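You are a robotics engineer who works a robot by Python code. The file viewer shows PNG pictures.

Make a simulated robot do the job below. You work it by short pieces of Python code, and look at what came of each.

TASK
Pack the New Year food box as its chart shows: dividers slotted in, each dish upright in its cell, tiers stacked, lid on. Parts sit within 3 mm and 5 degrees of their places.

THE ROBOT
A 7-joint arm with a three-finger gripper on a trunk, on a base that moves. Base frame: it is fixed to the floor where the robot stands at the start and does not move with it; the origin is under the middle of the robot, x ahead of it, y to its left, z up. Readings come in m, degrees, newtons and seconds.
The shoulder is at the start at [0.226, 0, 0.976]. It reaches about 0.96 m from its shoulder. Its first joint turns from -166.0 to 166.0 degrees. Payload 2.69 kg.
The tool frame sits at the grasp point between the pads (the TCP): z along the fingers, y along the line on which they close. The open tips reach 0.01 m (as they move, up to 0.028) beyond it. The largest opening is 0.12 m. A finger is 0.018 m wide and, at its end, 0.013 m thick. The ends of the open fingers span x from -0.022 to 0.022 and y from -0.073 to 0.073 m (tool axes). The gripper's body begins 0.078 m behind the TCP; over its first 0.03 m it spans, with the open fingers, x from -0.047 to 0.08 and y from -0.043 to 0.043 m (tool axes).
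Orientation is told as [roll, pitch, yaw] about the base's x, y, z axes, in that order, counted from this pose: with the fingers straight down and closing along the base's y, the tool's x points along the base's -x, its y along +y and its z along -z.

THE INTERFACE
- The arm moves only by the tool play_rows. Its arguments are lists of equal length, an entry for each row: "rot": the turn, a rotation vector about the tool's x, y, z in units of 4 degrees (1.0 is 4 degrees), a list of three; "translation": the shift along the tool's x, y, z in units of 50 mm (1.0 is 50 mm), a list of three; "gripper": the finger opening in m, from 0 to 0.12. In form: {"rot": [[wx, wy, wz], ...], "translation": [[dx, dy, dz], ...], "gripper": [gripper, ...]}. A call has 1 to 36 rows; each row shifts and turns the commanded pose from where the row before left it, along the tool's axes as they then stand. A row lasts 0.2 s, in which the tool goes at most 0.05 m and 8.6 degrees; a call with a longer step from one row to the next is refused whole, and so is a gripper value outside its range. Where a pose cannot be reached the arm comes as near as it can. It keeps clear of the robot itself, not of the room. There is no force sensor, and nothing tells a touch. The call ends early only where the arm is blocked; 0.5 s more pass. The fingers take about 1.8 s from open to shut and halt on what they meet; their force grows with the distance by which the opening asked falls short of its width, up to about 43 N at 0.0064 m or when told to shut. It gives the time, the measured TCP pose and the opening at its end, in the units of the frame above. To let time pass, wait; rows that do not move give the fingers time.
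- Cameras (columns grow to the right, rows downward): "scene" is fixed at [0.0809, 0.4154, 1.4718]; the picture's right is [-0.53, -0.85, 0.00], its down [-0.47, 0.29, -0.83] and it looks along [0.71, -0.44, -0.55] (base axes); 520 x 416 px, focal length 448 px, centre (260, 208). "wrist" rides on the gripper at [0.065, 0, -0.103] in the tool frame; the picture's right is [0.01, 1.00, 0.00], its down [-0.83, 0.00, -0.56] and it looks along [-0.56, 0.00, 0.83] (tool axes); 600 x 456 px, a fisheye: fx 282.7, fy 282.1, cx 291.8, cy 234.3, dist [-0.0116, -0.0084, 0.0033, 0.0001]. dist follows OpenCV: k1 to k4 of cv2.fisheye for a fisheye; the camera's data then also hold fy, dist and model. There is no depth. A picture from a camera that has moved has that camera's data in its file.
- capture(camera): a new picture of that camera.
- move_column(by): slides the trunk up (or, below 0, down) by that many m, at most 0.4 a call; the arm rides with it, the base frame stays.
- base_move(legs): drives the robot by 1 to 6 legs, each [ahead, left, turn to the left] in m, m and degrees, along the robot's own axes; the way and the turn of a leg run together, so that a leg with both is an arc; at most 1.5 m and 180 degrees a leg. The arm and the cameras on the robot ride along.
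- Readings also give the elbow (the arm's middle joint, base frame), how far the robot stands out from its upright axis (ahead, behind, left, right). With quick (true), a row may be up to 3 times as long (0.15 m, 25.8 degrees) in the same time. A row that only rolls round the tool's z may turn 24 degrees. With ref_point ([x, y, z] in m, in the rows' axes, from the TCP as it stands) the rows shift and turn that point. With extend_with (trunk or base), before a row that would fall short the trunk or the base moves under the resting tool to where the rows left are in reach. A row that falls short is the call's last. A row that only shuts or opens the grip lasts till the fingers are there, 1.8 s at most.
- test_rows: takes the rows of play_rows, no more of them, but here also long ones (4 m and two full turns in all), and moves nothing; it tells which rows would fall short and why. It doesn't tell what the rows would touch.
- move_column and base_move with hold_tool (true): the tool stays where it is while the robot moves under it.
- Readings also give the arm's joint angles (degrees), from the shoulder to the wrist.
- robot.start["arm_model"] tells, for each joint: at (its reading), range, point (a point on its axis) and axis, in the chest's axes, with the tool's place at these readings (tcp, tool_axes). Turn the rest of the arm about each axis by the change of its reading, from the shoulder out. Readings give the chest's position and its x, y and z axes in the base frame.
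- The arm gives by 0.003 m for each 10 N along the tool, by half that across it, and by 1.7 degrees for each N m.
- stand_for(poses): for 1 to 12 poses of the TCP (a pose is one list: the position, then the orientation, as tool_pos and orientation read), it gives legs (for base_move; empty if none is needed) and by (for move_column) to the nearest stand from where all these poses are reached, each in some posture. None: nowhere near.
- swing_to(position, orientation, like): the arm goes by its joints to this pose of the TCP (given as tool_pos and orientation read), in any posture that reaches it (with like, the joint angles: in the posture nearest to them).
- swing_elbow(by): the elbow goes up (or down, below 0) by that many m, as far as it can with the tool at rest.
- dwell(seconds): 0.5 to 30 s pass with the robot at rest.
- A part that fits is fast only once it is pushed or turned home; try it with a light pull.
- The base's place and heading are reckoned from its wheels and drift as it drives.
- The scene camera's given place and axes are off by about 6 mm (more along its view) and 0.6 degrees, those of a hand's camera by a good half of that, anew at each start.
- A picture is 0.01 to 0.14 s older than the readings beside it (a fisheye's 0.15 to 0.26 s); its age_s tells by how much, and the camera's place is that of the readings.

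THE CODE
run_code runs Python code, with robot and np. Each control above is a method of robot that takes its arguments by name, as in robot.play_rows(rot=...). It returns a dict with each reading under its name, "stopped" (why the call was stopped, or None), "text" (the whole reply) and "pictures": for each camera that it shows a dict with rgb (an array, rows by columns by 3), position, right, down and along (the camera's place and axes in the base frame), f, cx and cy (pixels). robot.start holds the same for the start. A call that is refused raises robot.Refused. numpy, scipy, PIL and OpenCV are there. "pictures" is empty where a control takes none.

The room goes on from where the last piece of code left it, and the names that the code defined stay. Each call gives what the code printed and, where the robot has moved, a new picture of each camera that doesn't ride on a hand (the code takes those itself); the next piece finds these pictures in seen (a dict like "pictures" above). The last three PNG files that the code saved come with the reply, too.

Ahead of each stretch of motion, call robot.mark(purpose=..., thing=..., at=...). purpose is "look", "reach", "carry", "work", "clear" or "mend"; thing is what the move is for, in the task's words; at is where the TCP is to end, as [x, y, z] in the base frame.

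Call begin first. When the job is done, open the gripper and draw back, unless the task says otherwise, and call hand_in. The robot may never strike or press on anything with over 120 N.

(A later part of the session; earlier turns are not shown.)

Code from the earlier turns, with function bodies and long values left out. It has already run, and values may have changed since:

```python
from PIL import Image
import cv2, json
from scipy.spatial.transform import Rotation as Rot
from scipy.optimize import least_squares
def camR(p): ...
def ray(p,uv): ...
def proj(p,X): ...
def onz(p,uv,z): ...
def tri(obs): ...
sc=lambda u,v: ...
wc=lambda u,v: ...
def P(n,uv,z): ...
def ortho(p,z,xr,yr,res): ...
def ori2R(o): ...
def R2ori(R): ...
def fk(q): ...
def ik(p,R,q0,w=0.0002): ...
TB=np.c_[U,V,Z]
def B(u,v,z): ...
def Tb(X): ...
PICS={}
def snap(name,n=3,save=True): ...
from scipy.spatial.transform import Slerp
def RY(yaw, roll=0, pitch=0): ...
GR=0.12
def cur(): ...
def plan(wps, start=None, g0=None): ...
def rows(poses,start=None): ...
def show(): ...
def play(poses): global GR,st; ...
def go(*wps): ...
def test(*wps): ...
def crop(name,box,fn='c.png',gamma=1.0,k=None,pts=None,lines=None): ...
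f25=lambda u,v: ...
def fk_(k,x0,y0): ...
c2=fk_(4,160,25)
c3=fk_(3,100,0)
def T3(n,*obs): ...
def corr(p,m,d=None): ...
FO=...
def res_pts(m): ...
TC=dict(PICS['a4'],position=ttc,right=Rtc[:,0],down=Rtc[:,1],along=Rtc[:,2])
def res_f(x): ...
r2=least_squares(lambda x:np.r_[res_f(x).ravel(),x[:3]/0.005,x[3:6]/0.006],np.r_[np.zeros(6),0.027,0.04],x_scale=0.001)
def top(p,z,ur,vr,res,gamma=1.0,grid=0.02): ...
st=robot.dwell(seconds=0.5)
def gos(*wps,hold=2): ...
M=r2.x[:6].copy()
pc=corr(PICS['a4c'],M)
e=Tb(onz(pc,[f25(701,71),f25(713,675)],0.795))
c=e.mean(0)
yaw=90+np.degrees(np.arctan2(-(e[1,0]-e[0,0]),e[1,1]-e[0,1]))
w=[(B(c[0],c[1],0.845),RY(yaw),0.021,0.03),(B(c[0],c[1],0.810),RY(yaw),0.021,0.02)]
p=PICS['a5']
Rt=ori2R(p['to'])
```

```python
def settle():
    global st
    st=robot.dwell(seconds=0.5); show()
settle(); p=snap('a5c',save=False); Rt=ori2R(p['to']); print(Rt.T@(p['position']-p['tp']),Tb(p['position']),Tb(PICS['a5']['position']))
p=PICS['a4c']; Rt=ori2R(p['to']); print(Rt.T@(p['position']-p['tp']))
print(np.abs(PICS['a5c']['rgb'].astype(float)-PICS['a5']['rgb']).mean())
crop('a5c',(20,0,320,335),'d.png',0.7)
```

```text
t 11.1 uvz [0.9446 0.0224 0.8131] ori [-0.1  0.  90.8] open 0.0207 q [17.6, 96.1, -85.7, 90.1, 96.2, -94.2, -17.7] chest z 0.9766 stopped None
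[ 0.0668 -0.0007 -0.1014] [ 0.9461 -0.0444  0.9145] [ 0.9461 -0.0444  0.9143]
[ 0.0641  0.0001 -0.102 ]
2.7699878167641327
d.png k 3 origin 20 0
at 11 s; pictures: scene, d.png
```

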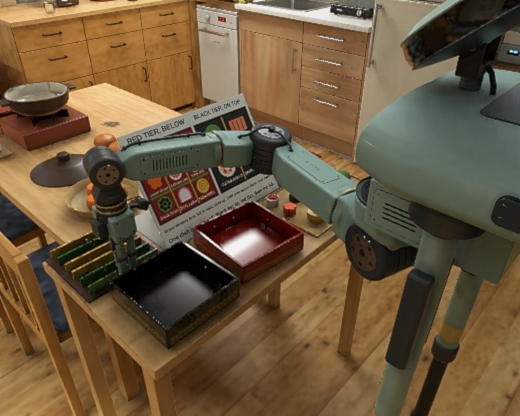

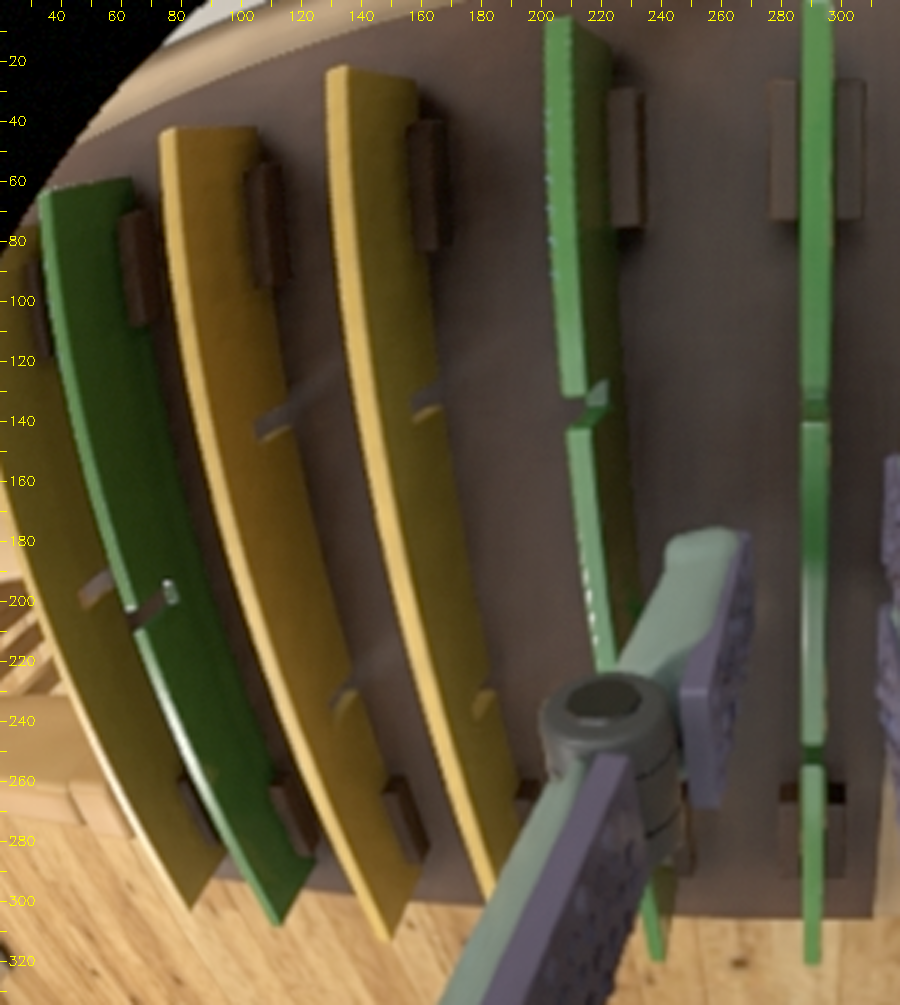

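```python
g4=fk_(4,40,15); g5=fk_(3,20,0)
pairs={'d1 slotR near':((965,404),(816,386)),'d1 slotR far':((965,433),(815,423)),'d1 slotL near':((971,753),(814,743)),'d1 slotL far':((972,775),(814,767)),'d1 L':((979,1018),(812,964)),
'd2 R':((727,68),(559,17)),'d2 slot a':((743,415),(574,396)),'d2 slot b':((747,443),(578,430)),'d3 R':((516,103),(339,67)),'d4 R':((337,150),(168,129)),'d4 L':((513,1008),(386,941)),'d5 R':((187,203),(45,190)),'d5 L':((388,1005),(279,925)),'d6 L':((281,999),(190,910)),
'd5 Lbot':((432,942),(317,858)),'d5 Rbot':((266,193),(132,177)),'d4 Rbot':((410,150),(256,127)),'d4 Lbot':((553,941),(420,866)),'rack c':((1049,987),(871,918))}
for m in (np.zeros(6),M):
  C4,C5=corr(PICS['a4c'],m),corr(PICS['a5c'],m)
  for n,(a,b) in pairs.items():
    X,r=tri([(C4,np.array(g4(*a))),(C5,np.array(g5(*b)))]); print(n,Tb(X),r)
  print()
def fkb(s):
    p,R,_=fk(s['joint angles']); A=np.array(s['chest axes']).T
    return np.array(s['chest position'])+A@p,A@R
p,R=fkb(st); print(Tb(p),R2ori(TB.T@R))
```

```text
d1 slotR near [ 0.9455 -0.0109  0.7614] [array([ 0.4, -0.4]), array([-0.6,  0.5])]
d1 slotR far [ 0.9454 -0.0076  0.775 ] [array([ 0., -0.]), array([-0.,  0.])]
d1 slotL near [0.9444 0.0507 0.7858] [array([ 0.1, -0. ]), array([-0.1,  0. ])]
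d1 slotL far [0.9442 0.0532 0.79  ] [array([-0.1,  0. ]), array([ 0.1, -0. ])]
d1 L [0.9435 0.1132 0.7888] [array([-0.1,  0. ]), array([ 0.1, -0. ])]
d2 R [ 0.9766 -0.0709  0.8103] [array([ 0.1, -0. ]), array([-0.1,  0.1])]
d2 slot a [ 0.9834 -0.0142  0.7831] [array([-0.9, -0.8]), array([1.3, 1.2])]
d2 slot b [ 0.9818 -0.01    0.788 ] [array([-0.8, -0.5]), array([1.1, 0.8])]
d3 R [ 1.0116 -0.072   0.8024] [array([ 0.3, -0.6]), array([-0.5,  0.8])]
d4 R [ 1.0447 -0.0715  0.8023] [array([ 0.2, -0.7]), array([-0.3,  0.9])]
d4 L [1.0482 0.1087 0.7944] [array([-0.3, -0.1]), array([0.4, 0.1])]
d5 R [ 1.0802 -0.0713  0.7998] [array([ 0.2, -0.9]), array([-0.2,  1.2])]
d5 L [1.0847 0.1116 0.7919] [array([-0.4, -0.3]), array([0.5, 0.3])]
d6 L [1.1177 0.1108 0.7928] [array([-0.5, -0.4]), array([0.6, 0.5])]
d5 Lbot [1.0858 0.1138 0.7635] [array([-0.8, -0.5]), array([0.9, 0.5])]
d5 Rbot [ 1.079  -0.071   0.7757] [array([ 0.2, -0.7]), array([-0.2,  0.9])]
d4 Rbot [ 1.0435 -0.0711  0.7786] [array([ 0.2, -0.7]), array([-0.3,  0.9])]
d4 Lbot [1.0498 0.1122 0.7642] [array([-0.8, -0.4]), array([1. , 0.4])]
rack c [0.9274 0.1262 0.7623] [array([-0.2,  0.1]), array([ 0.3, -0.1])]

d1 slotR near [ 0.9457 -0.0048  0.7522] [array([ 0.2, -0.2]), array([-0.3,  0.3])]
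d1 slotR far [ 0.9456 -0.0017  0.7673] [array([-0.2,  0.1]), array([ 0.3, -0.2])]
d1 slotL near [0.9444 0.0562 0.7796] [array([-0.2,  0.1]), array([ 0.3, -0.1])]
d1 slotL far [0.9443 0.0587 0.7838] [array([-0.4,  0.1]), array([ 0.5, -0.1])]
d1 L [0.9433 0.1186 0.7825] [array([-0.4,  0.1]), array([ 0.4, -0.1])]
d2 R [ 0.9773 -0.0649  0.8048] [array([-0.3,  0.2]), array([ 0.4, -0.2])]
d2 slot a [ 0.9822 -0.0096  0.7823] [array([-1. , -0.9]), array([1.5, 1.4])]
d2 slot b [ 0.981  -0.0052  0.7859] [array([-1. , -0.7]), array([1.4, 0.9])]
d3 R [ 1.0116 -0.0657  0.7975] [array([ 0.2, -0.3]), array([-0.3,  0.5])]
d4 R [ 1.0444 -0.0652  0.7968] [array([ 0.2, -0.5]), array([-0.2,  0.7])]
d4 L [1.0475 0.1139 0.7878] [array([-0.5, -0.2]), array([0.6, 0.2])]
d5 R [ 1.0797 -0.0649  0.7938] [array([ 0.2, -0.8]), array([-0.2,  1. ])]
d5 L [1.0837 0.117  0.785 ] [array([-0.6, -0.3]), array([0.7, 0.4])]
d6 L [1.1165 0.1163 0.7857] [array([-0.6, -0.5]), array([0.7, 0.5])]
d5 Lbot [1.0844 0.1189 0.757 ] [array([-0.9, -0.5]), array([1. , 0.6])]
d5 Rbot [ 1.0781 -0.0646  0.7702] [array([ 0.1, -0.5]), array([-0.1,  0.7])]
d4 Rbot [ 1.0429 -0.0648  0.7737] [array([ 0.2, -0.5]), array([-0.2,  0.6])]
d4 Lbot [1.0487 0.1172 0.7579] [array([-1. , -0.4]), array([1.2, 0.5])]
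rack c [0.9269 0.1316 0.7559] [array([-0.5,  0.1]), array([ 0.5, -0.1])]

[0.9437 0.0222 0.8126] [ 0.0548 -0.0786 90.9639]
at 11 s; pictures: none, as the robot has not moved
```

```python
C1=corr(PICS['a1'],M)
k=Tb(onz(C1,[f25(1029,423),f25(1299,485),f25(931,725)],0.808)); print(k, np.linalg.norm(k[1]-k[0]),np.linalg.norm(k[2]-k[0]), np.degrees(np.arctan2(k[2,1]-k[0,1],k[2,0]-k[0,0])),(k[1]+k[2])/2)
p,R=cur()
robot.mark(purpose='reach',thing='green divider',at=(p-[0,0,0.010]).tolist())
P_=plan([(p-[0,0,0.010],R,0.021)])
P_+= [P_[-1],(P_[-1][0],R,0.0),(P_[-1][0],R,0.0)]
play(P_); snap('a6');
```

```text
[[ 0.7085 -0.3315  0.808 ]
 [ 0.7267 -0.1275  0.808 ]
 [ 0.9069 -0.3471  0.808 ]] 0.2048165988416134 0.19899920839906785 -4.494592268435119 [ 0.8168 -0.2373  0.808 ]
t 12.7 uvz [0.9438 0.0206 0.8008] ori [-0.1 -0.  90.7] open 0.0041 q [17.8, 95.2, -86.3, 90.5, 95.2, -93.6, -17.4] chest z 0.9766 stopped None
at 13 s; pictures: scene, w.png
```

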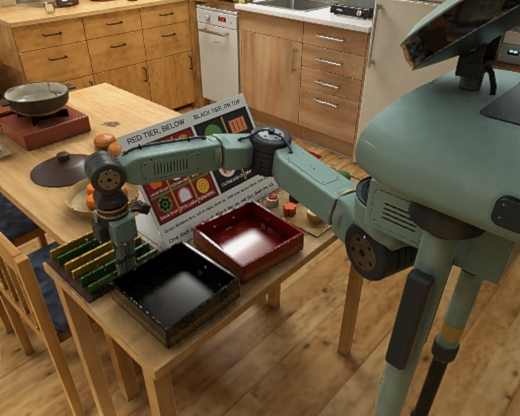

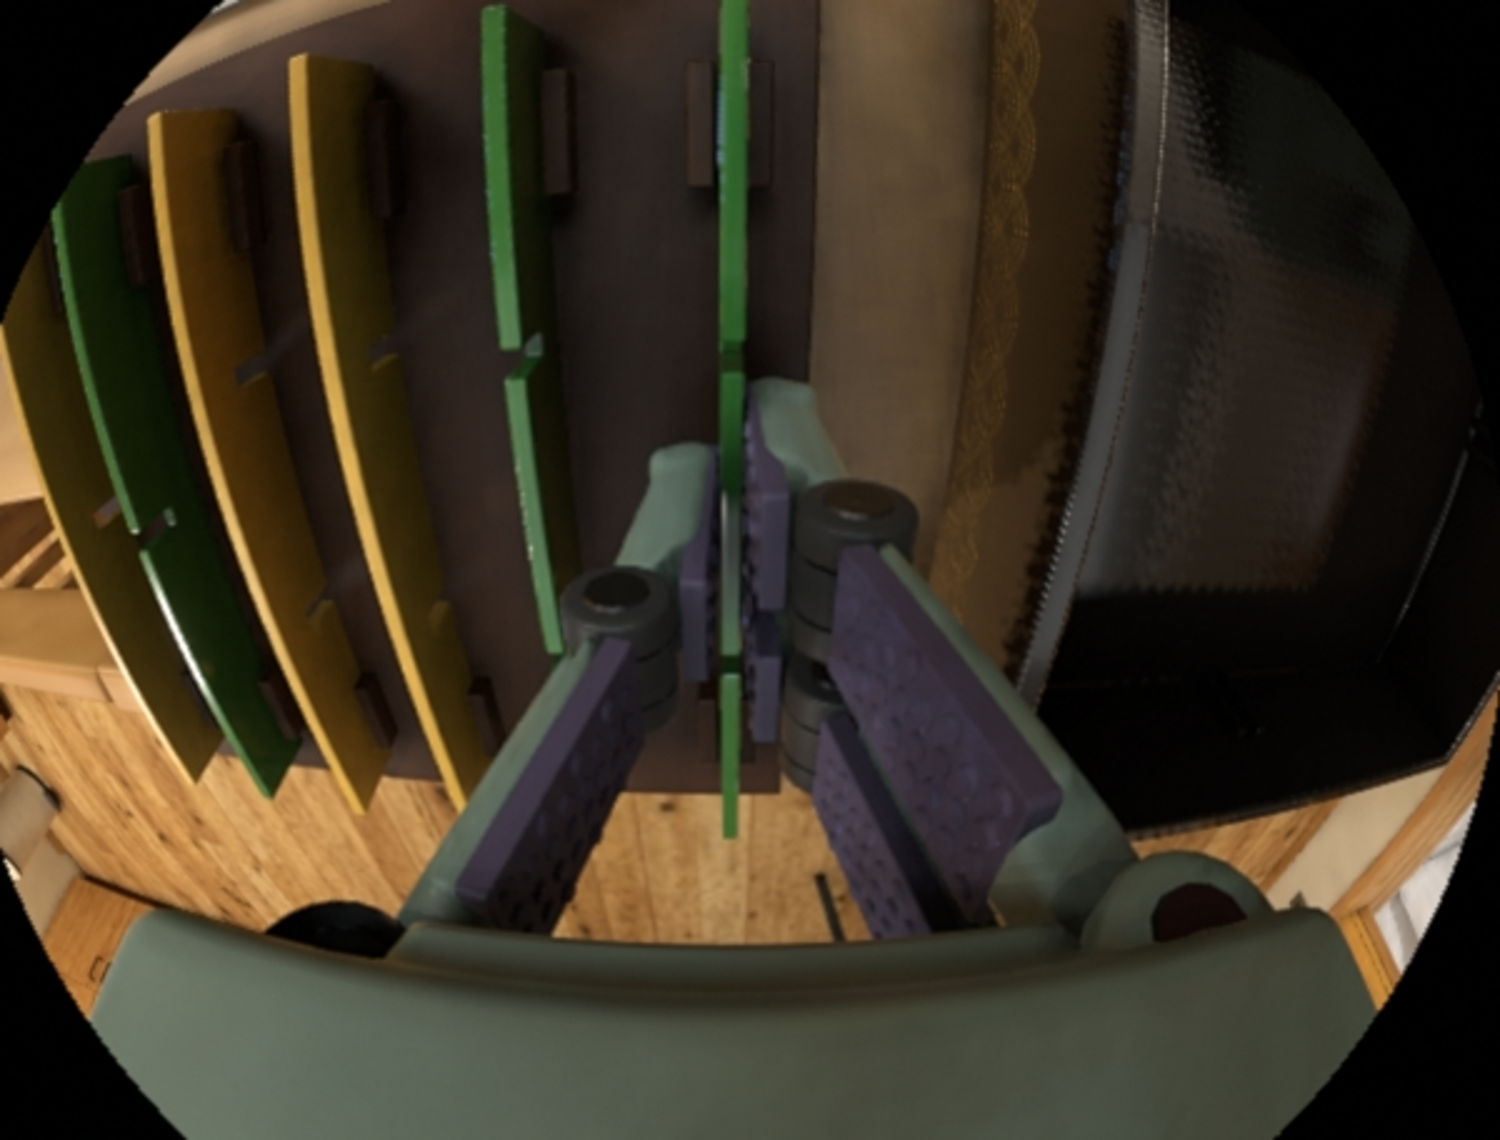

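```python
def smooth(wps,start=None,g0=None,blend=0.02,vmax=0.045):
    # rounded corners through the waypoints (pos,R,grip), eased at both ends
    p,R=start if start is not None else cur(); g=GR if g0 is None else g0
    Ps=[p]+[np.array(w[0],float) for w in wps]; Rs=[R]+[w[1] for w in wps]; Gs=[g]+[w[2] for w in wps]
    L=[0]
    for i in range(1,len(Ps)):
        a=np.degrees(Rot.from_matrix(Rs[i-1].T@Rs[i]).magnitude())
        L.append(L[-1]+max(np.linalg.norm(Ps[i]-Ps[i-1]),a/8.0*vmax,abs(Gs[i]-Gs[i-1])/0.013*vmax*0.5,1e-4))
    L=np.array(L); sl=Slerp(L,Rot.from_matrix(Rs)); Ps=np.array(Ps)
    n=int(np.ceil(L[-1]/vmax))+1
    wts=np.ones(n)
    if n>2: wts[0]=0.55; wts[-1]=0.45
    s=np.cumsum(wts)/wts.sum()*L[-1]; out=[]
    for x in s:
        x=min(x,L[-1]); b=min(blend,x,L[-1]-x); xs=np.linspace(x-b,x+b,9)
        pp=np.array([np.interp(xs,L,Ps[:,j]).mean() for j in range(3)])
        out.append((pp,sl(x).as_matrix(),float(np.interp(x,L,Gs))))
    return out
p,R=cur()
tgt=B(0.846,-0.240,0.868)
robot.mark(purpose='carry',thing='green divider',at=tgt.tolist())
P_=smooth([(p+[0,0,0.078],R,0),(tgt+[0,0,0.008],RY(85.2),0),(tgt,RY(85.2),0)],blend=0.015)
play(P_); settle(); snap('a7');
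```

```text
t 15.1 uvz [ 0.8456 -0.2414  0.8677] ori [ 0.4  0.  85.6] open 0.0041 q [62.9, 99.0, -74.2, 121.6, 106.5, -98.6, -24.0] chest z 0.9741 stopped None
t 15.6 uvz [ 0.8458 -0.2411  0.8679] ori [ 0.5  0.  85.6] open 0.0041 q [62.8, 99.0, -74.2, 121.6, 106.5, -98.7, -24.0] chest z 0.9741 stopped None
at 16 s; pictures: scene, w.png
```

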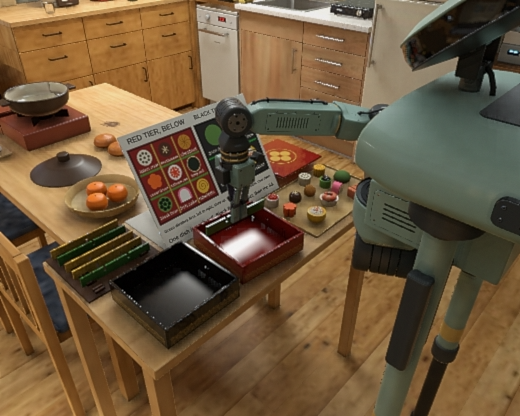

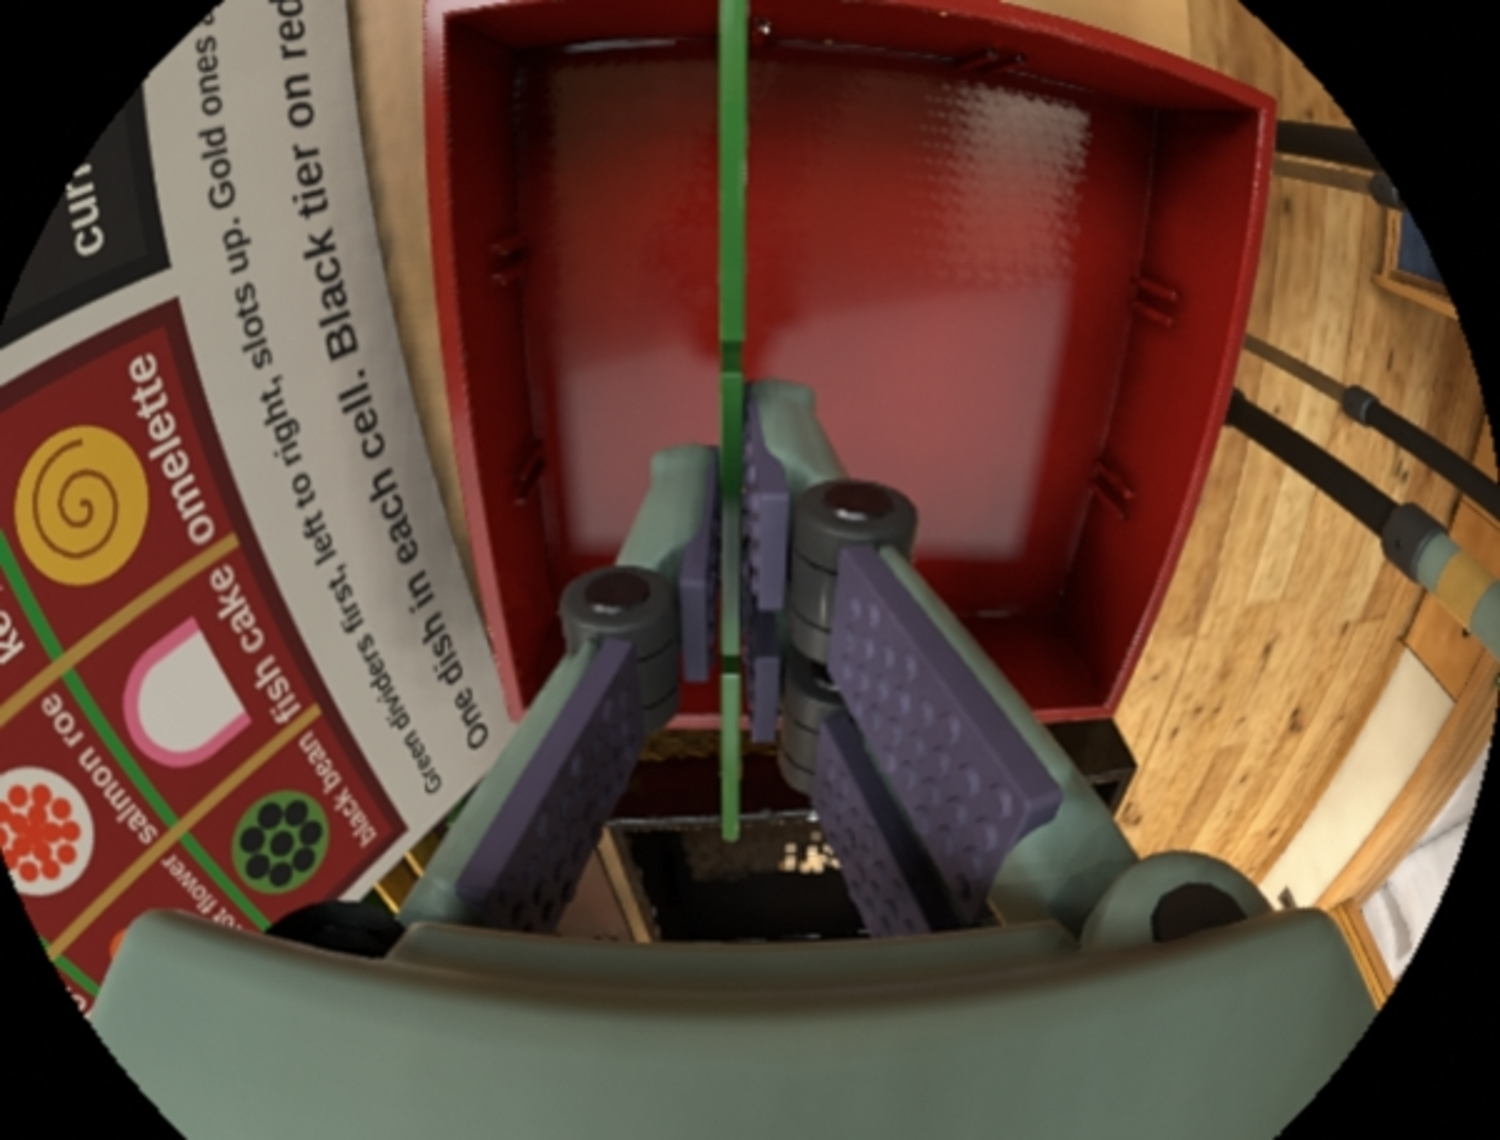

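```python
from scipy.ndimage import map_coordinates, gaussian_filter1d
def ztip(o): # tip reach beyond the TCP against the opening
    return np.interp(o,[0,0.026,0.04,0.06,0.09,0.12],[0.028,0.0275,0.0265,0.024,0.018,0.010])
def hand_mask(o,held=False):
    c=corr(TC,M); m=np.zeros((456,600),np.uint8); zt=ztip(o)
    for s,xr in ((-1,(-.012,.012)),(1,(-.025,.025))):
        y0=o/2-0.002
        A=[[x,s*y,z] for x in xr for y in (y0,y0+0.018) for z in (zt+.002,)]+[[x,s*y,z] for x in xr for y in (y0,y0+0.026) for z in (zt-.06,)]
        Bq=[[x,s*y,zt-0.045] for x in xr for y in (y0+.002,y0+0.026)]+[[x,s*y,-0.08] for x in xr for y in (0.012,0.04)]
        for Q in (A,Bq):
            Q=np.array(Q); Q=np.vstack([Q[i]*t+Q[j]*(1-t) for i in range(8) for j in range(i) for t in (0,.33,.66,1)])
            cv2.fillConvexPoly(m,cv2.convexHull(proj(c,Q).astype(np.int32)),1)
    m[362:]=1
    if held: m[:340,284:303]=1
    yy,xx=np.mgrid[:456,:600]; m[np.hypot(xx-292,yy-234)>295]=1; m[:4]=1; m[:,:4]=1; m[:,-4:]=1
    return m>0
def rz(a): c,s=np.cos(np.radians(a)),np.sin(np.radians(a)); return np.array([[c,-s,0],[s,c,0],[0,0,1.]])
def loc(c,yaw,P): return (np.array(P,float)@rz(yaw).T+[c[0],c[1],0])
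def sq(c,yaw,h,z):
    K=loc(c,yaw,[[-h,-h,z],[-h,h,z],[h,h,z],[h,-h,z]]); return [(K[i],K[(i+1)%4]) for i in range(4)]  # near,left,far,right
def find_edges(c,img,mask,segs,rng=3,step=5):
    out=[]
    for si,(a,b) in enumerate(segs):
        ends=proj(c,np.array([a,(a+b)/2,b])@TB.T); n=int(np.clip(np.linalg.norm(np.diff(ends,axis=0),axis=1).sum()/step,3,60))
        t=(np.arange(n)+.5)/n; t=0.03+0.94*t; X=a+(b-a)*t[:,None]
        uv=proj(c,X@TB.T); d=proj(c,(X+(b-a)*1e-3)@TB.T)-uv; d/=np.linalg.norm(d,axis=1)[:,None]; nn=np.c_[-d[:,1],d[:,0]]
        s=np.arange(-rng-1.5,rng+1.51,0.25)
        for i in range(n):
            x,y=uv[i]
            if not(2<x<mask.shape[1]-3 and 2<y<mask.shape[0]-3) or mask[int(y),int(x)]: continue
            pts=uv[i][None,None]+s[:,None,None]*nn[i]+np.arange(-2,2.1,1)[None,:,None]*d[i]
            pr=np.stack([map_coordinates(img[...,k],[pts[...,1],pts[...,0]],order=1,mode='nearest').mean(1) for k in range(3)],1)
            g=np.linalg.norm(gaussian_filter1d(pr,2.0,axis=0,order=1,mode='nearest'),axis=1)*4
            ok=np.where((g[1:-1]>=g[:-2])&(g[1:-1]>g[2:])&(np.abs(s[1:-1])<=rng))[0]+1
            if len(ok)==0: continue
            j=ok[np.argmax(g[ok]*np.exp(-.5*(s[ok]/(rng*0.8))**2))]
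            if g[j]<4: continue
            off=s[j]+0.25*0.5*(g[j-1]-g[j+1])/(g[j-1]-2*g[j]+g[j+1])
            out.append((si,t[i],*(uv[i]+off*nn[i]),*nn[i]))
    return np.array(out).reshape(-1,6)
def edge_res(c,segs,E):
    if len(E)==0: return np.zeros(0)
    S=np.array(segs); i=E[:,0].astype(int); X=S[i,0]+(S[i,1]-S[i,0])*E[:,1:2]
    return ((proj(c,X@TB.T)-E[:,2:4])*E[:,4:6]).sum(1)
def seglines(c,segs): return [proj(c,(a+(b-a)*np.linspace(0,1,15)[:,None])@TB.T) for a,b in segs]
PICS['a7']['held']=True; PICS['a6']['held']=True
crop('a7',(160,0,520,300),'c.png',0.55)
crop('a4c',(340,0,600,280),'d.png',0.4)
crop('a1',(350,130,600,300),'e.png',0.6)
```

```text
c.png k 4 origin 160 0
d.png k 4 origin 340 0
e.png k 6 origin 350 130
at 16 s; pictures: c.png, d.png, e.png
```

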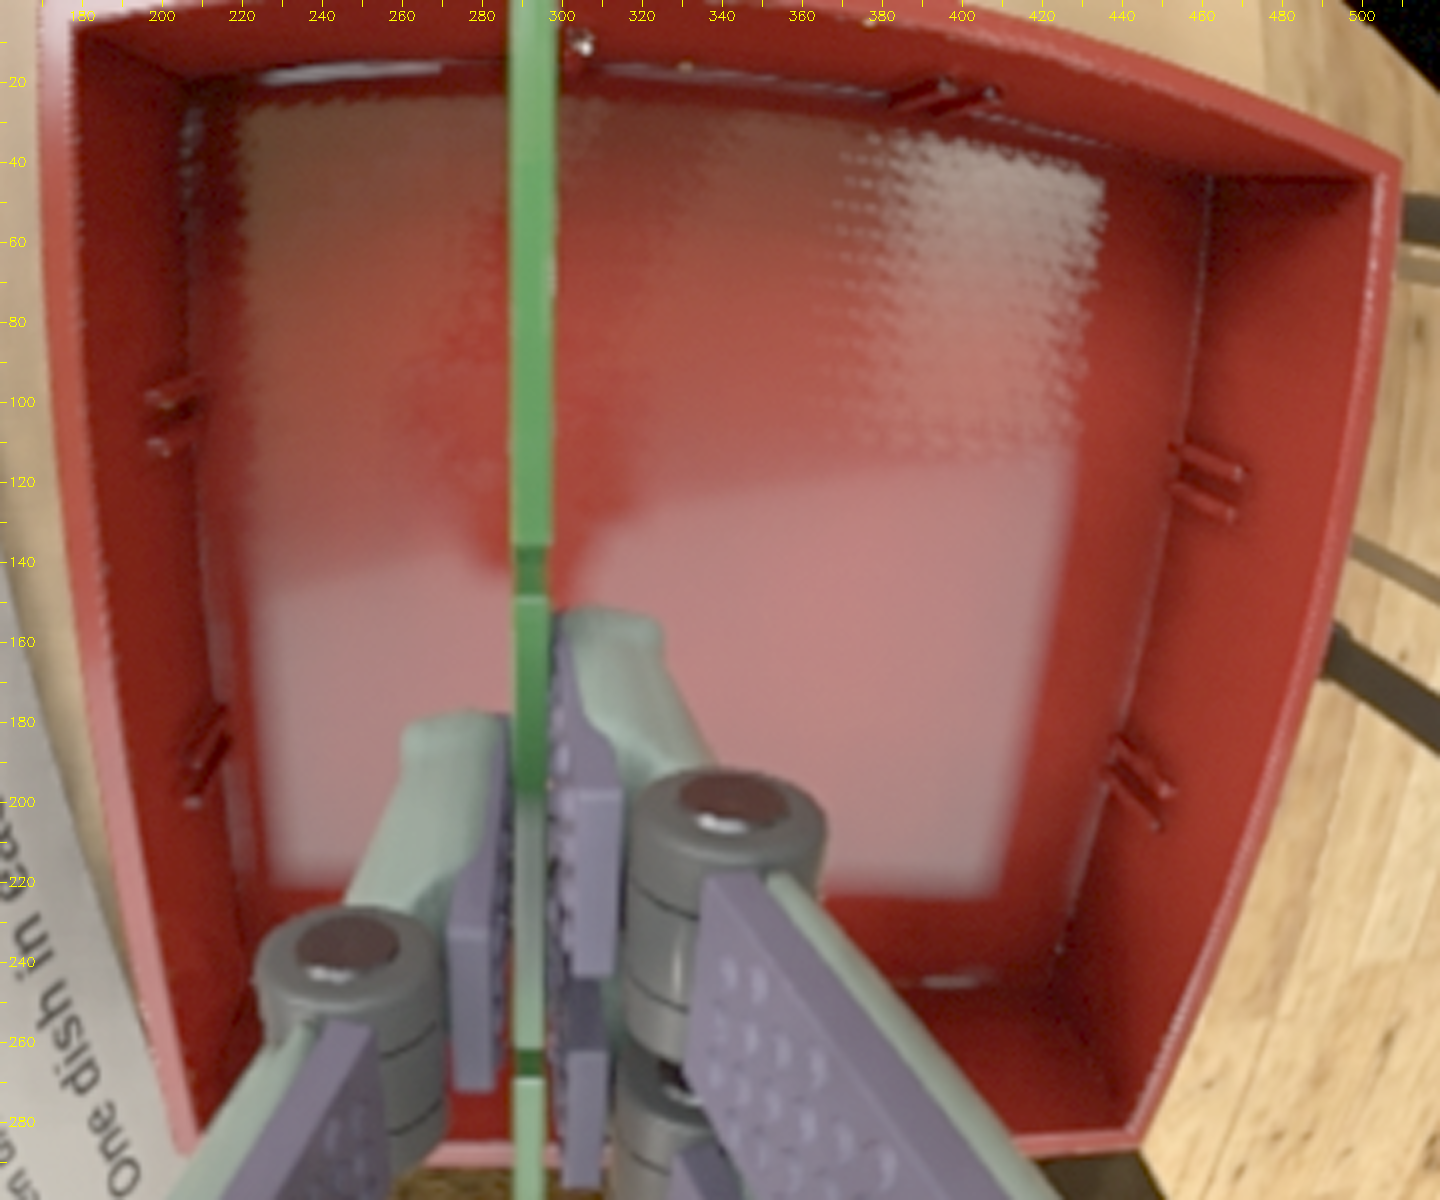

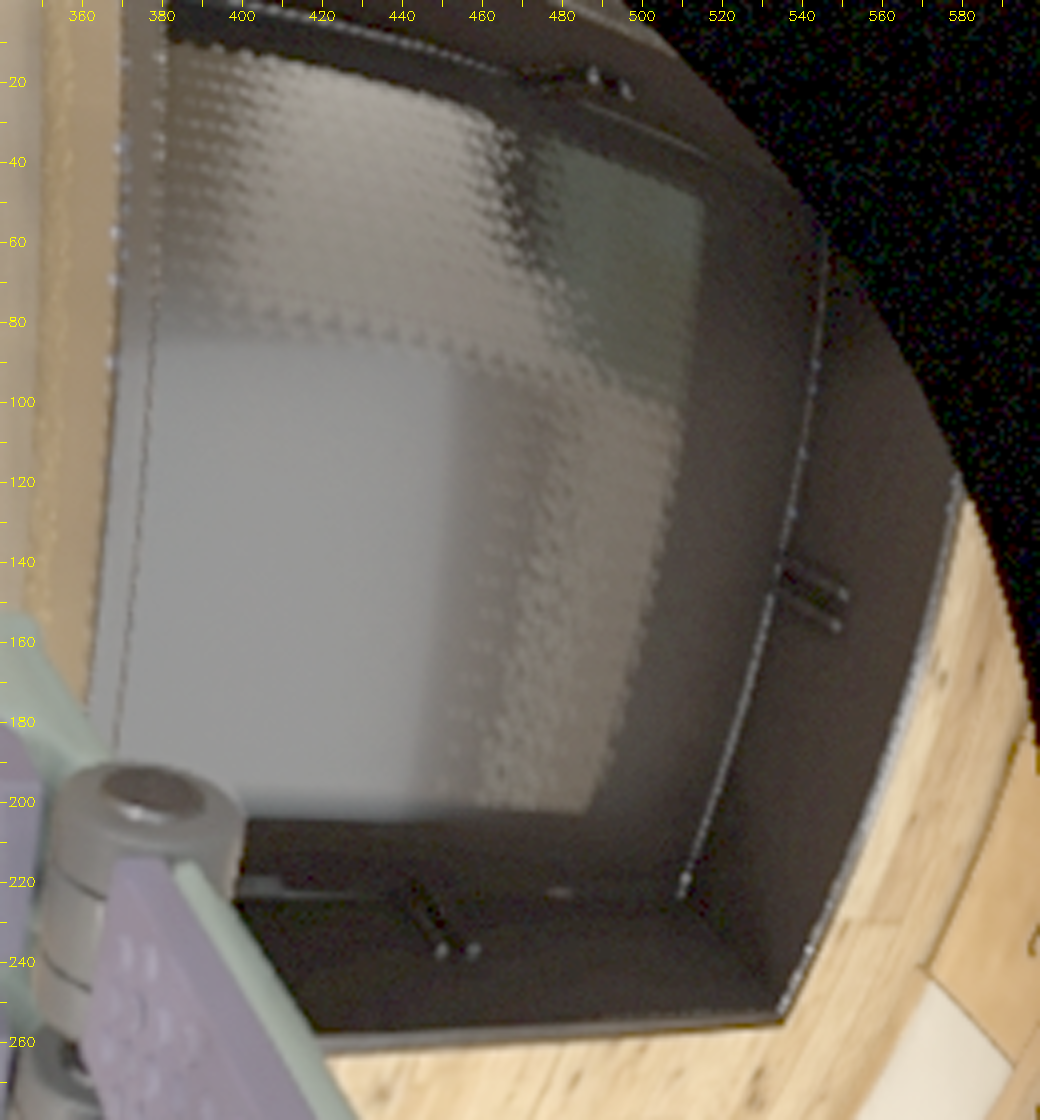

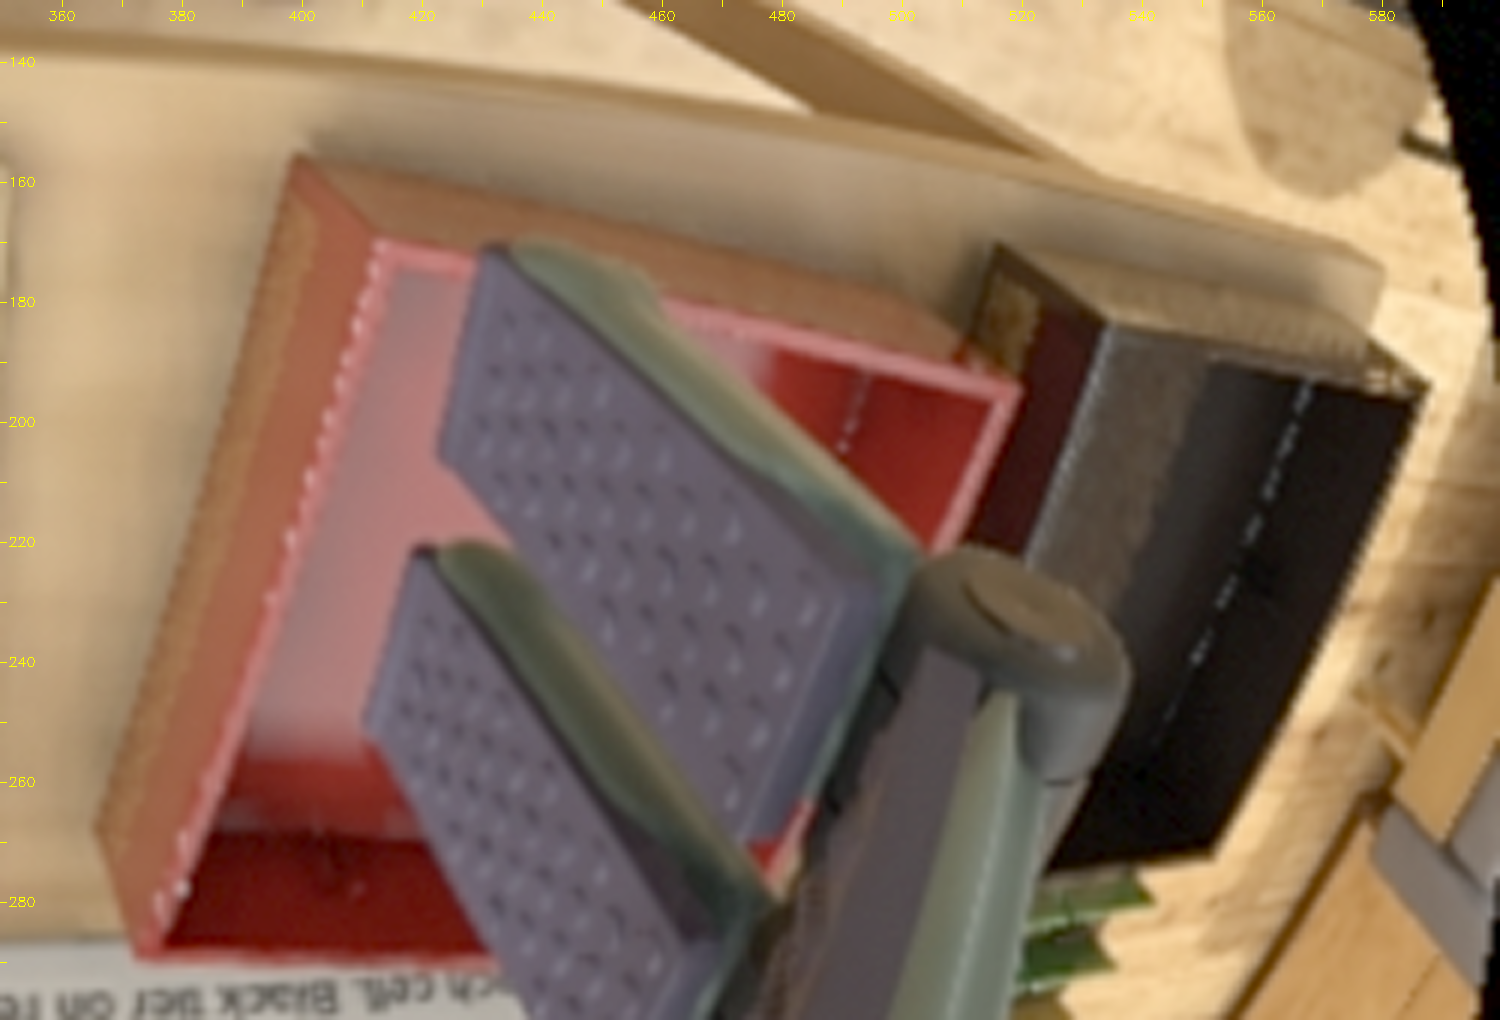

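```python
X0=dict(ru=0.815,rv=-0.237,ry=-5.,bu=0.80,bv=-0.005,by=1.,h=0.098,w=0.005,zr=0.808,zt=0.752,zf=0.76,g=0.031,rb=0.004,rin=0.001,zrib=0.78,L=0.09,zd=0.791,hd=0.03,th=0.0035,sw=0.005,pad=0.046,zt4=0.0275,zt2=0.010,tilt=0.0)
for i in range(6): X0.update({f'du{i}':0.944+0.0335*i,f'dv{i}':0.023,f'dy{i}':0.8})
k7=fk_(4,160,0); k1=fk_(6,350,130); k4=fk_(4,340,0)
def RP(t,a,b,z): return lambda x:loc((x[t+'u'],x[t+'v']),x[t+'y'],[a(x),b(x),x[z]])
def cor(t,sa,sb,kind):
    f=(lambda x:x['h']) if kind in 'ob' else (lambda x:x['h']-x['w'])
    return RP(t,lambda x:sa*f(x),lambda x:sb*f(x),{'o':'zr','i':'zr','b':'zt','f':'zf'}[kind])
def rib(t,wall,sg,sr):
    al=lambda x:sg*x['g']+sr*x['rb']; s={'near':-1,'far':1,'right':-1,'left':1}[wall]; ac=lambda x:s*(x['h']-x['w']-x['rin'])
    return RP(t,ac,al,'zrib') if wall in('near','far') else RP(t,al,ac,'zrib')
def dp(i,b,bot=0,a=0): return lambda x:loc((x[f'du{i}'],x[f'dv{i}']),x[f'dy{i}'],[a*x['th']/2,b(x),x['zd']-bot*x['hd']])
eL=lambda x:x['L']; eR=lambda x:-x['L']; sl=lambda sg,ss:(lambda x:sg*x['g']+ss*x['sw']/2)
PO=[]
def add(n,k,lst,sig=0.6):
    for f,uv in lst: PO.append((n,f,np.array(k(*uv)),sig))
add('a7',k7,[(cor('r',-1,-1,'o'),(1403,158)),(cor('r',-1,-1,'i'),(1371,180)),(cor('r',1,-1,'i'),(76,29)),(cor('r',1,1,'o'),(176,1150)),(cor('r',-1,1,'o'),(1141,1146)),(cor('r',-1,1,'i'),(1124,1130))])
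add('a7',k7,[(cor('r',-1,-1,'f'),(1212,176)),(cor('r',1,-1,'f'),(190,78)),(cor('r',-1,1,'f'),(1056,985))],1.5)
add('a7',k7,[(rib('r','near',-1,-1),(1238,472)),(rib('r','near',-1,1),(1231,514)),(rib('r','near',1,-1),(1166,792)),(rib('r','near',1,1),(1156,824)),(rib('r','far',-1,-1),(157,399)),(rib('r','far',-1,1),(159,445)),(rib('r','far',1,1),(194,800)),(rib('r','right',-1,1),(946,88)),(rib('r','right',-1,-1),(992,97)),(rib('r','right',1,-1),(581,45))],1.0)
add('a2',c2,[(cor('r',-1,-1,'o'),(45,69)),(cor('r',-1,1,'o'),(1178,203)),(cor('r',1,1,'o'),(922,1041)),(cor('r',1,-1,'o'),(108,988)),(cor('r',-1,-1,'i'),(70,99)),(cor('r',-1,1,'i'),(1146,223)),(cor('r',1,1,'i'),(912,1023)),(cor('r',1,-1,'i'),(130,966)),(cor('r',1,-1,'f'),(182,848)),(cor('r',1,1,'f'),(866,903))])
add('a2',c2,[(rib('r',w_,sg,sr),uv) for (w_,sg),two in {('right',-1):[(126,384),(125,419)],('right',1):[(139,668),(138,699)],('left',-1):[(1023,474),(1012,508)],('left',1):[(950,733),(940,764)],('far',-1):[(384,924),(412,925)],('far',1):[(639,940),(668,941)],('near',-1):[(424,108),(467,111)],('near',1):[(770,146),(810,152)]}.items() for sr,uv in zip((-1,1),two)],1.0)
add('a2',f25,[(cor('b',-1,-1,'b'),(1135,143)),(cor('b',-1,-1,'o'),(1222,149)),(cor('b',1,1,'o'),(1390,641))],1.0)
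add('a1',k1,[(cor('r',-1,-1,'o'),(376,238)),(cor('r',-1,1,'o'),(1022,383)),(cor('r',1,-1,'o'),(136,964)),(cor('r',-1,-1,'b'),(296,152)),(cor('r',1,-1,'b'),(95,828)),(cor('b',-1,-1,'o'),(1106,320)),(cor('b',-1,1,'o'),(1432,385)),(cor('b',1,1,'o'),(1214,858)),(cor('b',-1,-1,'b'),(998,242))])
add('a4c',k4,[(cor('b',-1,1,'o'),(783,1023)),(cor('b',-1,1,'f'),(681,898)),(rib('b','near',0,-1),(843,595)),(rib('b','near',0,1),(836,627)),(rib('b','left',0,1),(441,950)),(rib('b','left',0,-1),(473,950)),(rib('b','right',0,1),(594,76)),(rib('b','right',0,-1),(626,91))],0.8)
add('a3',c3,[(cor('b',-1,1,'o'),(1146,497)),(cor('b',-1,1,'i'),(1124,497)),(cor('b',1,1,'o'),(716,941)),(cor('b',1,1,'i'),(709,924)),(cor('b',-1,-1,'i'),(530,29)),(cor('r',-1,1,'o'),(338,13)),(cor('r',-1,1,'b'),(391,60)),(dp(0,eL),(684,972)),(dp(0,eR),(255,789)),(dp(1,eR),(229,848)),(dp(1,eL),(634,1013)),(dp(2,eL),(590,1051)),(dp(4,eL),(514,1107))],0.8)
add('a4c',g4,[(dp(0,eR),(958,51)),(dp(0,eL),(979,1018)),(dp(0,sl(-1,-1)),(965,404)),(dp(0,sl(-1,1)),(965,433)),(dp(0,sl(1,-1)),(971,753)),(dp(0,sl(1,1)),(972,775)),(dp(1,eR),(727,68)),(dp(1,sl(-1,-1)),(743,415)),(dp(1,sl(-1,1)),(747,443)),(dp(2,eR),(516,103)),(dp(3,eR),(337,150)),(dp(3,eL),(513,1008)),(dp(4,eR),(187,203)),(dp(4,eL),(388,1005)),(dp(5,eL),(281,999)),(dp(5,eR),(66,254)),(dp(4,eL,1,-1),(432,942)),(dp(4,eR,1,-1),(266,193)),(dp(3,eR,1,-1),(410,150)),(dp(3,eL,1,-1),(553,941))],0.5)
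add('a5c',g5,[(dp(0,eL),(812,964)),(dp(0,sl(-1,-1)),(816,386)),(dp(0,sl(-1,1)),(815,423)),(dp(0,sl(1,-1)),(814,743)),(dp(0,sl(1,1)),(814,767)),(dp(1,eR),(559,17)),(dp(1,eL),(657,962)),(dp(1,sl(-1,-1)),(574,396)),(dp(1,sl(-1,1)),(578,430)),(dp(2,eR),(339,67)),(dp(3,eR),(168,129)),(dp(3,eL),(386,941)),(dp(4,eR),(45,190)),(dp(4,eL),(279,925)),(dp(5,eL),(190,910)),(dp(4,eL,1,-1),(317,858)),(dp(4,eR,1,-1),(132,177)),(dp(3,eR,1,-1),(256,127)),(dp(3,eL,1,-1),(420,866))],0.5)
add('a5c',f25,[(cor('b',-1,1,'o'),(1436,740))],1.5)
add('a6',f25,[(dp(1,eR),(494,7)),(dp(1,sl(-1,-1)),(510,349)),(dp(1,sl(-1,1)),(516,378)),(dp(2,eR),(298,56)),(dp(3,eR),(155,114)),(dp(3,eL),(361,814)),(dp(4,eL),(270,798)),(dp(5,eL),(195,784)),(dp(0,eL),(730,837)),(dp(0,sl(-1,-1)),(733,341)),(dp(0,sl(-1,1)),(732,372)),(dp(0,sl(1,-1)),(731,655)),(dp(0,sl(1,1)),(731,674)),(cor('b',-1,1,'o'),(1447,760))],0.8)
SIG={'a1':(0.002,0.2),'a2':(0.02,2),'a3':(0.02,2),'a4c':(0.0005,0.08),'a5c':(0.0005,0.08),'a6':(0.0007,0.1),'a7':(0.0005,0.08)}
TC=dict(TC,position=np.array([0.0648,0,-0.1023]))
ED={}; SEG={}
def BA(X0,M0,D0,usef=True):
    ks=list(X0); ns=list(SIG); sc_=np.array([0.1 if k[-1]=='y' or k[:2]=='dy' else 0.001 for k in ks]+[0.001]*(6+6*len(ns)))
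    def un(v): return dict(zip(ks,v)),v[len(ks):len(ks)+6],{n:v[len(ks)+6+6*i:len(ks)+12+6*i] for i,n in enumerate(ns)}
    def f(v,parts=False):
        x,m,D=un(v); C={n:corr(PICS[n],m,D[n]) for n in ns}; out=[]
        for n in ns:
            o=[q for q in PO if q[0]==n]
            if o: out.append(((proj(C[n],np.array([q[1](x) for q in o])@TB.T)-np.array([q[2] for q in o]))/np.array([q[3] for q in o])[:,None]).ravel())
            if n in ED: out.append(edge_res(C[n],SEG[n](x),ED[n])/1.0)
        c=corr(TC,m); fr=[]
        for n,zt in (('a4',x['zt4']),('a2',x['zt2'])):
            A=np.array([[xx,s*(PICS[n]['open']/2+b_*x['tilt']),zt-b_*x['pad']] for xx,s,b_,uv in FO[n]])
            fr.append((proj(c,A)-np.array([q[3] for q in FO[n]])).ravel())
        fr=np.concatenate(fr)
        pri=[m[:3]/0.004,m[3:]/0.006,[(x['zt2']-0.010)/0.001,(x['zt4']-0.0275)/0.001,(x['th']-0.0035)/0.002]]+[np.r_[D[n][:3]/SIG[n][0],np.degrees(D[n][3:])/SIG[n][1]] for n in ns]
        if parts: return out,fr
        rob=lambda r:np.sign(r)*np.sqrt(2*(np.sqrt(1+r*r)-1))
        return np.concatenate([rob(np.concatenate(out)),rob(fr/(1.5 if usef else 100))]+pri)
    v0=np.r_[[X0[k] for k in ks],M0,np.concatenate([D0.get(n,np.zeros(6)) for n in ns])]
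    r=least_squares(f,v0,x_scale=sc_,max_nfev=40); x,m,D=un(r.x); sd=np.sqrt(np.diag(np.linalg.pinv(r.jac.T@r.jac)))
    out,fr=f(r.x,True); print('rms',[round(float(np.sqrt(np.mean(o**2))),2) for o in out if len(o)],'finger',np.sqrt(np.mean(fr**2)).round(2))
    print(', '.join('%s %.4f(%.4f)'%(k,x[k],s) for k,s in zip(ks,sd))); print('M',m[:3],np.degrees(m[3:]),sd[len(ks):len(ks)+6])
    for n in ns: print(n,Tb(D[n][:3]),np.degrees(Tb(D[n][3:])).round(2))
    return x,m,D
X1,M1,D1=BA(X0,M,{})
X2,M2,D2=BA(X1,M1,D1,usef=False)
```

```text
rms [0.79, 0.6, 1.02, 0.53, 0.58, 0.55, 0.65] finger 0.79
ru 0.8128(0.0006), rv -0.2472(0.0006), ry -5.6253(0.1518), bu 0.8010(0.0006), bv -0.0126(0.0006), by 0.6616(0.1728), h 0.0970(0.0003), w 0.0057(0.0002), zr 0.8179(0.0011), zt 0.7658(0.0015), zf 0.7694(0.0013), g 0.0311(0.0002), rb 0.0038(0.0001), rin 0.0018(0.0003), zrib 0.7937(0.0012), L 0.0905(0.0005), zd 0.7909(0.0012), hd 0.0259(0.0004), th 0.0012(0.0006), sw 0.0051(0.0002), pad 0.0457(0.0005), zt4 0.0277(0.0007), zt2 0.0096(0.0007), tilt 0.0020(0.0003), du0 0.9451(0.0004), dv0 0.0210(0.0006), dy0 0.6371(0.1684), du1 0.9801(0.0005), dv1 0.0215(0.0006), dy1 0.5208(0.1857), du2 1.0146(0.0011), dv2 0.0218(0.0007), dy2 0.6174(0.5982), du3 1.0495(0.0007), dv3 0.0222(0.0007), dy3 0.5345(0.1935), du4 1.0841(0.0009), dv4 0.0227(0.0008), dy4 0.7199(0.2156), du5 1.1183(0.0011), dv5 0.0229(0.0009), dy5 1.0887(0.3268)
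M [-0.0002  0.0013  0.0061] [-0.1164 -0.1729  0.1031] [0.0003 0.0005 0.0008 0.002  0.0021 0.002 ]
a1 [ 0.0003  0.0008 -0.0001] [ 0.09  0.03 -0.08]
a2 [-0.0042 -0.0054  0.0014] [ 0.12  0.05 -0.1 ]
a3 [-0.0017 -0.0134 -0.0014] [ 0.67  0.03 -2.  ]
a4c [ 0.0001 -0.0006  0.0002] [-0.07 -0.02  0.04]
a5c [-0.0003  0.0008 -0.0001] [ 0.07  0.01 -0.02]
a6 [ 0.0003 -0.0001  0.0004] [ 0.01  0.03 -0.04]
a7 [ 0.     -0.0001 -0.0003] [-0.01 -0.03  0.01]
rms [0.78, 0.6, 1.02, 0.53, 0.58, 0.55, 0.66] finger 2.36
ru 0.8123(0.0017), rv -0.2483(0.0017), ry -5.6739(0.1968), bu 0.8007(0.0017), bv -0.0137(0.0017), by 0.6106(0.2076), h 0.0970(0.0003), w 0.0057(0.0002), zr 0.8222(0.0040), zt 0.7702(0.0042), zf 0.7737(0.0041), g 0.0310(0.0002), rb 0.0038(0.0001), rin 0.0018(0.0003), zrib 0.7980(0.0040), L 0.0905(0.0005), zd 0.7952(0.0041), hd 0.0259(0.0004), th 0.0012(0.0006), sw 0.0051(0.0002), pad 0.0490(0.0165), zt4 0.0275(0.0010), zt2 0.0100(0.0010), tilt 0.0028(0.0126), du0 0.9447(0.0018), dv0 0.0198(0.0019), dy0 0.5931(0.2137), du1 0.9798(0.0019), dv1 0.0203(0.0019), dy1 0.4807(0.2288), du2 1.0142(0.0022), dv2 0.0205(0.0020), dy2 0.5803(0.6109), du3 1.0491(0.0021), dv3 0.0209(0.0021), dy3 0.5069(0.2382), du4 1.0837(0.0022), dv4 0.0214(0.0021), dy4 0.6978(0.2577), du5 1.1180(0.0023), dv5 0.0216(0.0022), dy5 1.0707(0.3564)
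M [0.0003 0.0027 0.0019] [-0.0915 -0.2102  0.1328] [0.0018 0.0027 0.0034 0.002  0.0024 0.0029]
a1 [ 0.0007 -0.0001  0.    ] [ 0.06  0.01 -0.11]
a2 [-0.0036 -0.0068  0.0013] [ 0.13  0.02 -0.1 ]
a3 [-0.0008 -0.0141 -0.0015] [ 0.7   0.02 -2.  ]
a4c [ 0.0001 -0.0006  0.0002] [-0.06 -0.02  0.04]
a5c [-0.0003  0.0008 -0.0001] [ 0.07  0.01 -0.02]
a6 [ 0.0003 -0.0001  0.0004] [ 0.01  0.03 -0.04]
a7 [-0.     -0.0001 -0.0003] [-0.01 -0.02  0.01]
at 16 s; pictures: none, as the robot has not moved
```

```python
def tier_segs(x,t,inner=True):
    c=(x[t+'u'],x[t+'v']); s=sq(c,x[t+'y'],x['h'],x['zr'])
    return s+(sq(c,x[t+'y'],x['h']-x['w'],x['zr']) if inner else [])
def div_segs(x,i,cam_u=None):
    c=(x[f'du{i}'],x[f'dv{i}']); t=x['th']/2; L=x['L']; z=x['zd']
    K=loc(c,x[f'dy{i}'],[[t,-L,z],[t,L,z],[-t,-L,z],[-t,L,z]]); return [(K[0],K[1]),(K[2],K[3])]
def imgf(p,g=0.6): return (255*(p['rgb']/255.)**g).astype(np.float32)
SEG={'a7':lambda x:tier_segs(x,'r'),'a2':lambda x:tier_segs(x,'r'),'a1':lambda x:tier_segs(x,'r')+tier_segs(x,'b',False),'a3':lambda x:tier_segs(x,'b')}
for n in('a4c','a5c','a6'): SEG[n]=lambda x:tier_segs(x,'b',False)+sum([div_segs(x,i) for i in range(6)],[])
X1['th']=0.004
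for it in range(2):
    for n in SEG:
        p=PICS[n]; ED[n]=find_edges(corr(p,M1,D1[n]),imgf(p),hand_mask(p['open'],n=='a7'),SEG[n](X1),rng=2.0,step=8)
    X1,M1,D1=BA(X1,M1,D1)
M=M1.copy()
c=corr(PICS['a7'],M,D1['a7'])
crop('a7',(160,0,520,300),'c.png',0.55,pts=ED['a7'][:,2:4],lines=seglines(c,SEG['a7'](X1)))
c=corr(PICS['a4c'],M,D1['a4c'])
crop('a4c',(40,0,600,280),'d.png',0.55,k=3,pts=ED['a4c'][:,2:4],lines=seglines(c,SEG['a4c'](X1)))
```

```text
rms [0.8, 0.5, 0.69, 0.5, 1.24, 0.63, 0.69, 0.49, 1.05, 0.52, 0.67, 0.56, 0.76, 0.36] finger 0.78
ru 0.8129(0.0005), rv -0.2473(0.0005), ry -5.6240(0.1317), bu 0.8010(0.0005), bv -0.0127(0.0006), by 0.6984(0.1382), h 0.0971(0.0003), w 0.0055(0.0001), zr 0.8183(0.0010), zt 0.7668(0.0014), zf 0.7695(0.0013), g 0.0311(0.0001), rb 0.0038(0.0001), rin 0.0023(0.0002), zrib 0.7942(0.0011), L 0.0906(0.0004), zd 0.7906(0.0011), hd 0.0250(0.0003), th 0.0039(0.0000), sw 0.0051(0.0002), pad 0.0457(0.0005), zt4 0.0276(0.0007), zt2 0.0096(0.0007), tilt 0.0020(0.0003), du0 0.9450(0.0004), dv0 0.0211(0.0006), dy0 0.6181(0.1281), du1 0.9801(0.0004), dv1 0.0216(0.0006), dy1 0.5689(0.1484), du2 1.0149(0.0005), dv2 0.0218(0.0007), dy2 0.5032(0.1533), du3 1.0498(0.0007), dv3 0.0222(0.0007), dy3 0.5085(0.1565), du4 1.0846(0.0008), dv4 0.0228(0.0007), dy4 0.5619(0.1757), du5 1.1188(0.0010), dv5 0.0228(0.0008), dy5 1.3596(0.2347)
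M [-0.0003  0.0012  0.0061] [-0.16   -0.1165  0.1417] [0.0003 0.0005 0.0008 0.0016 0.0016 0.0018]
a1 [-0.0002  0.001   0.0006] [ 0.07  0.04 -0.15]
a2 [-0.0042 -0.0054  0.0017] [ 0.07  0.01 -0.07]
a3 [-0.0013 -0.0128 -0.0015] [ 0.44  0.1  -1.99]
a4c [ 0.0002 -0.0007  0.0002] [-0.06  0.01  0.02]
a5c [-0.0004  0.0008 -0.0002] [ 0.07  0.02 -0.01]
a6 [ 0.0002 -0.0001  0.0002] [ 0.02  0.02 -0.01]
a7 [ 0.0002 -0.0001 -0.0002] [-0.03 -0.05  0.01]
rms [0.8, 0.49, 0.71, 0.47, 1.25, 0.64, 0.7, 0.45, 1.1, 0.43, 0.67, 0.48, 0.76, 0.35] finger 0.79
ru 0.8129(0.0005), rv -0.2473(0.0005), ry -5.6190(0.1320), bu 0.8010(0.0005), bv -0.0128(0.0006), by 0.7042(0.1382), h 0.0971(0.0003), w 0.0055(0.0001), zr 0.8184(0.0010), zt 0.7669(0.0014), zf 0.7696(0.0013), g 0.0311(0.0001), rb 0.0038(0.0001), rin 0.0023(0.0002), zrib 0.7944(0.0011), L 0.0906(0.0004), zd 0.7906(0.0011), hd 0.0250(0.0003), th 0.0040(0.0000), sw 0.0051(0.0002), pad 0.0457(0.0005), zt4 0.0277(0.0007), zt2 0.0096(0.0007), tilt 0.0020(0.0003), du0 0.9450(0.0004), dv0 0.0211(0.0006), dy0 0.6170(0.1283), du1 0.9801(0.0004), dv1 0.0216(0.0006), dy1 0.5728(0.1485), du2 1.0149(0.0005), dv2 0.0217(0.0007), dy2 0.5101(0.1533), du3 1.0498(0.0007), dv3 0.0222(0.0007), dy3 0.5215(0.1562), du4 1.0845(0.0008), dv4 0.0227(0.0007), dy4 0.5762(0.1757), du5 1.1191(0.0010), dv5 0.0230(0.0008), dy5 1.0819(0.2367)
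M [-0.0004  0.0012  0.0061] [-0.1466 -0.0961  0.1554] [0.0003 0.0005 0.0008 0.0016 0.0016 0.0018]
a1 [-0.0002  0.001   0.0006] [ 0.05  0.02 -0.14]
a2 [-0.0041 -0.0054  0.0017] [ 0.05 -0.   -0.09]
a3 [-0.0012 -0.0128 -0.0014] [ 0.43  0.12 -1.98]
a4c [ 0.0001 -0.0007  0.0002] [-0.06  0.    0.02]
a5c [-0.0004  0.0008 -0.0002] [ 0.06  0.04 -0.01]
a6 [ 0.0001 -0.0001  0.0001] [ 0.02  0.02 -0.02]
a7 [ 0.0002 -0.0001 -0.0002] [-0.02 -0.05  0.01]
c.png k 4 origin 160 0
d.png k 3 origin 40 0
at 16 s; pictures: c.png, d.png
```

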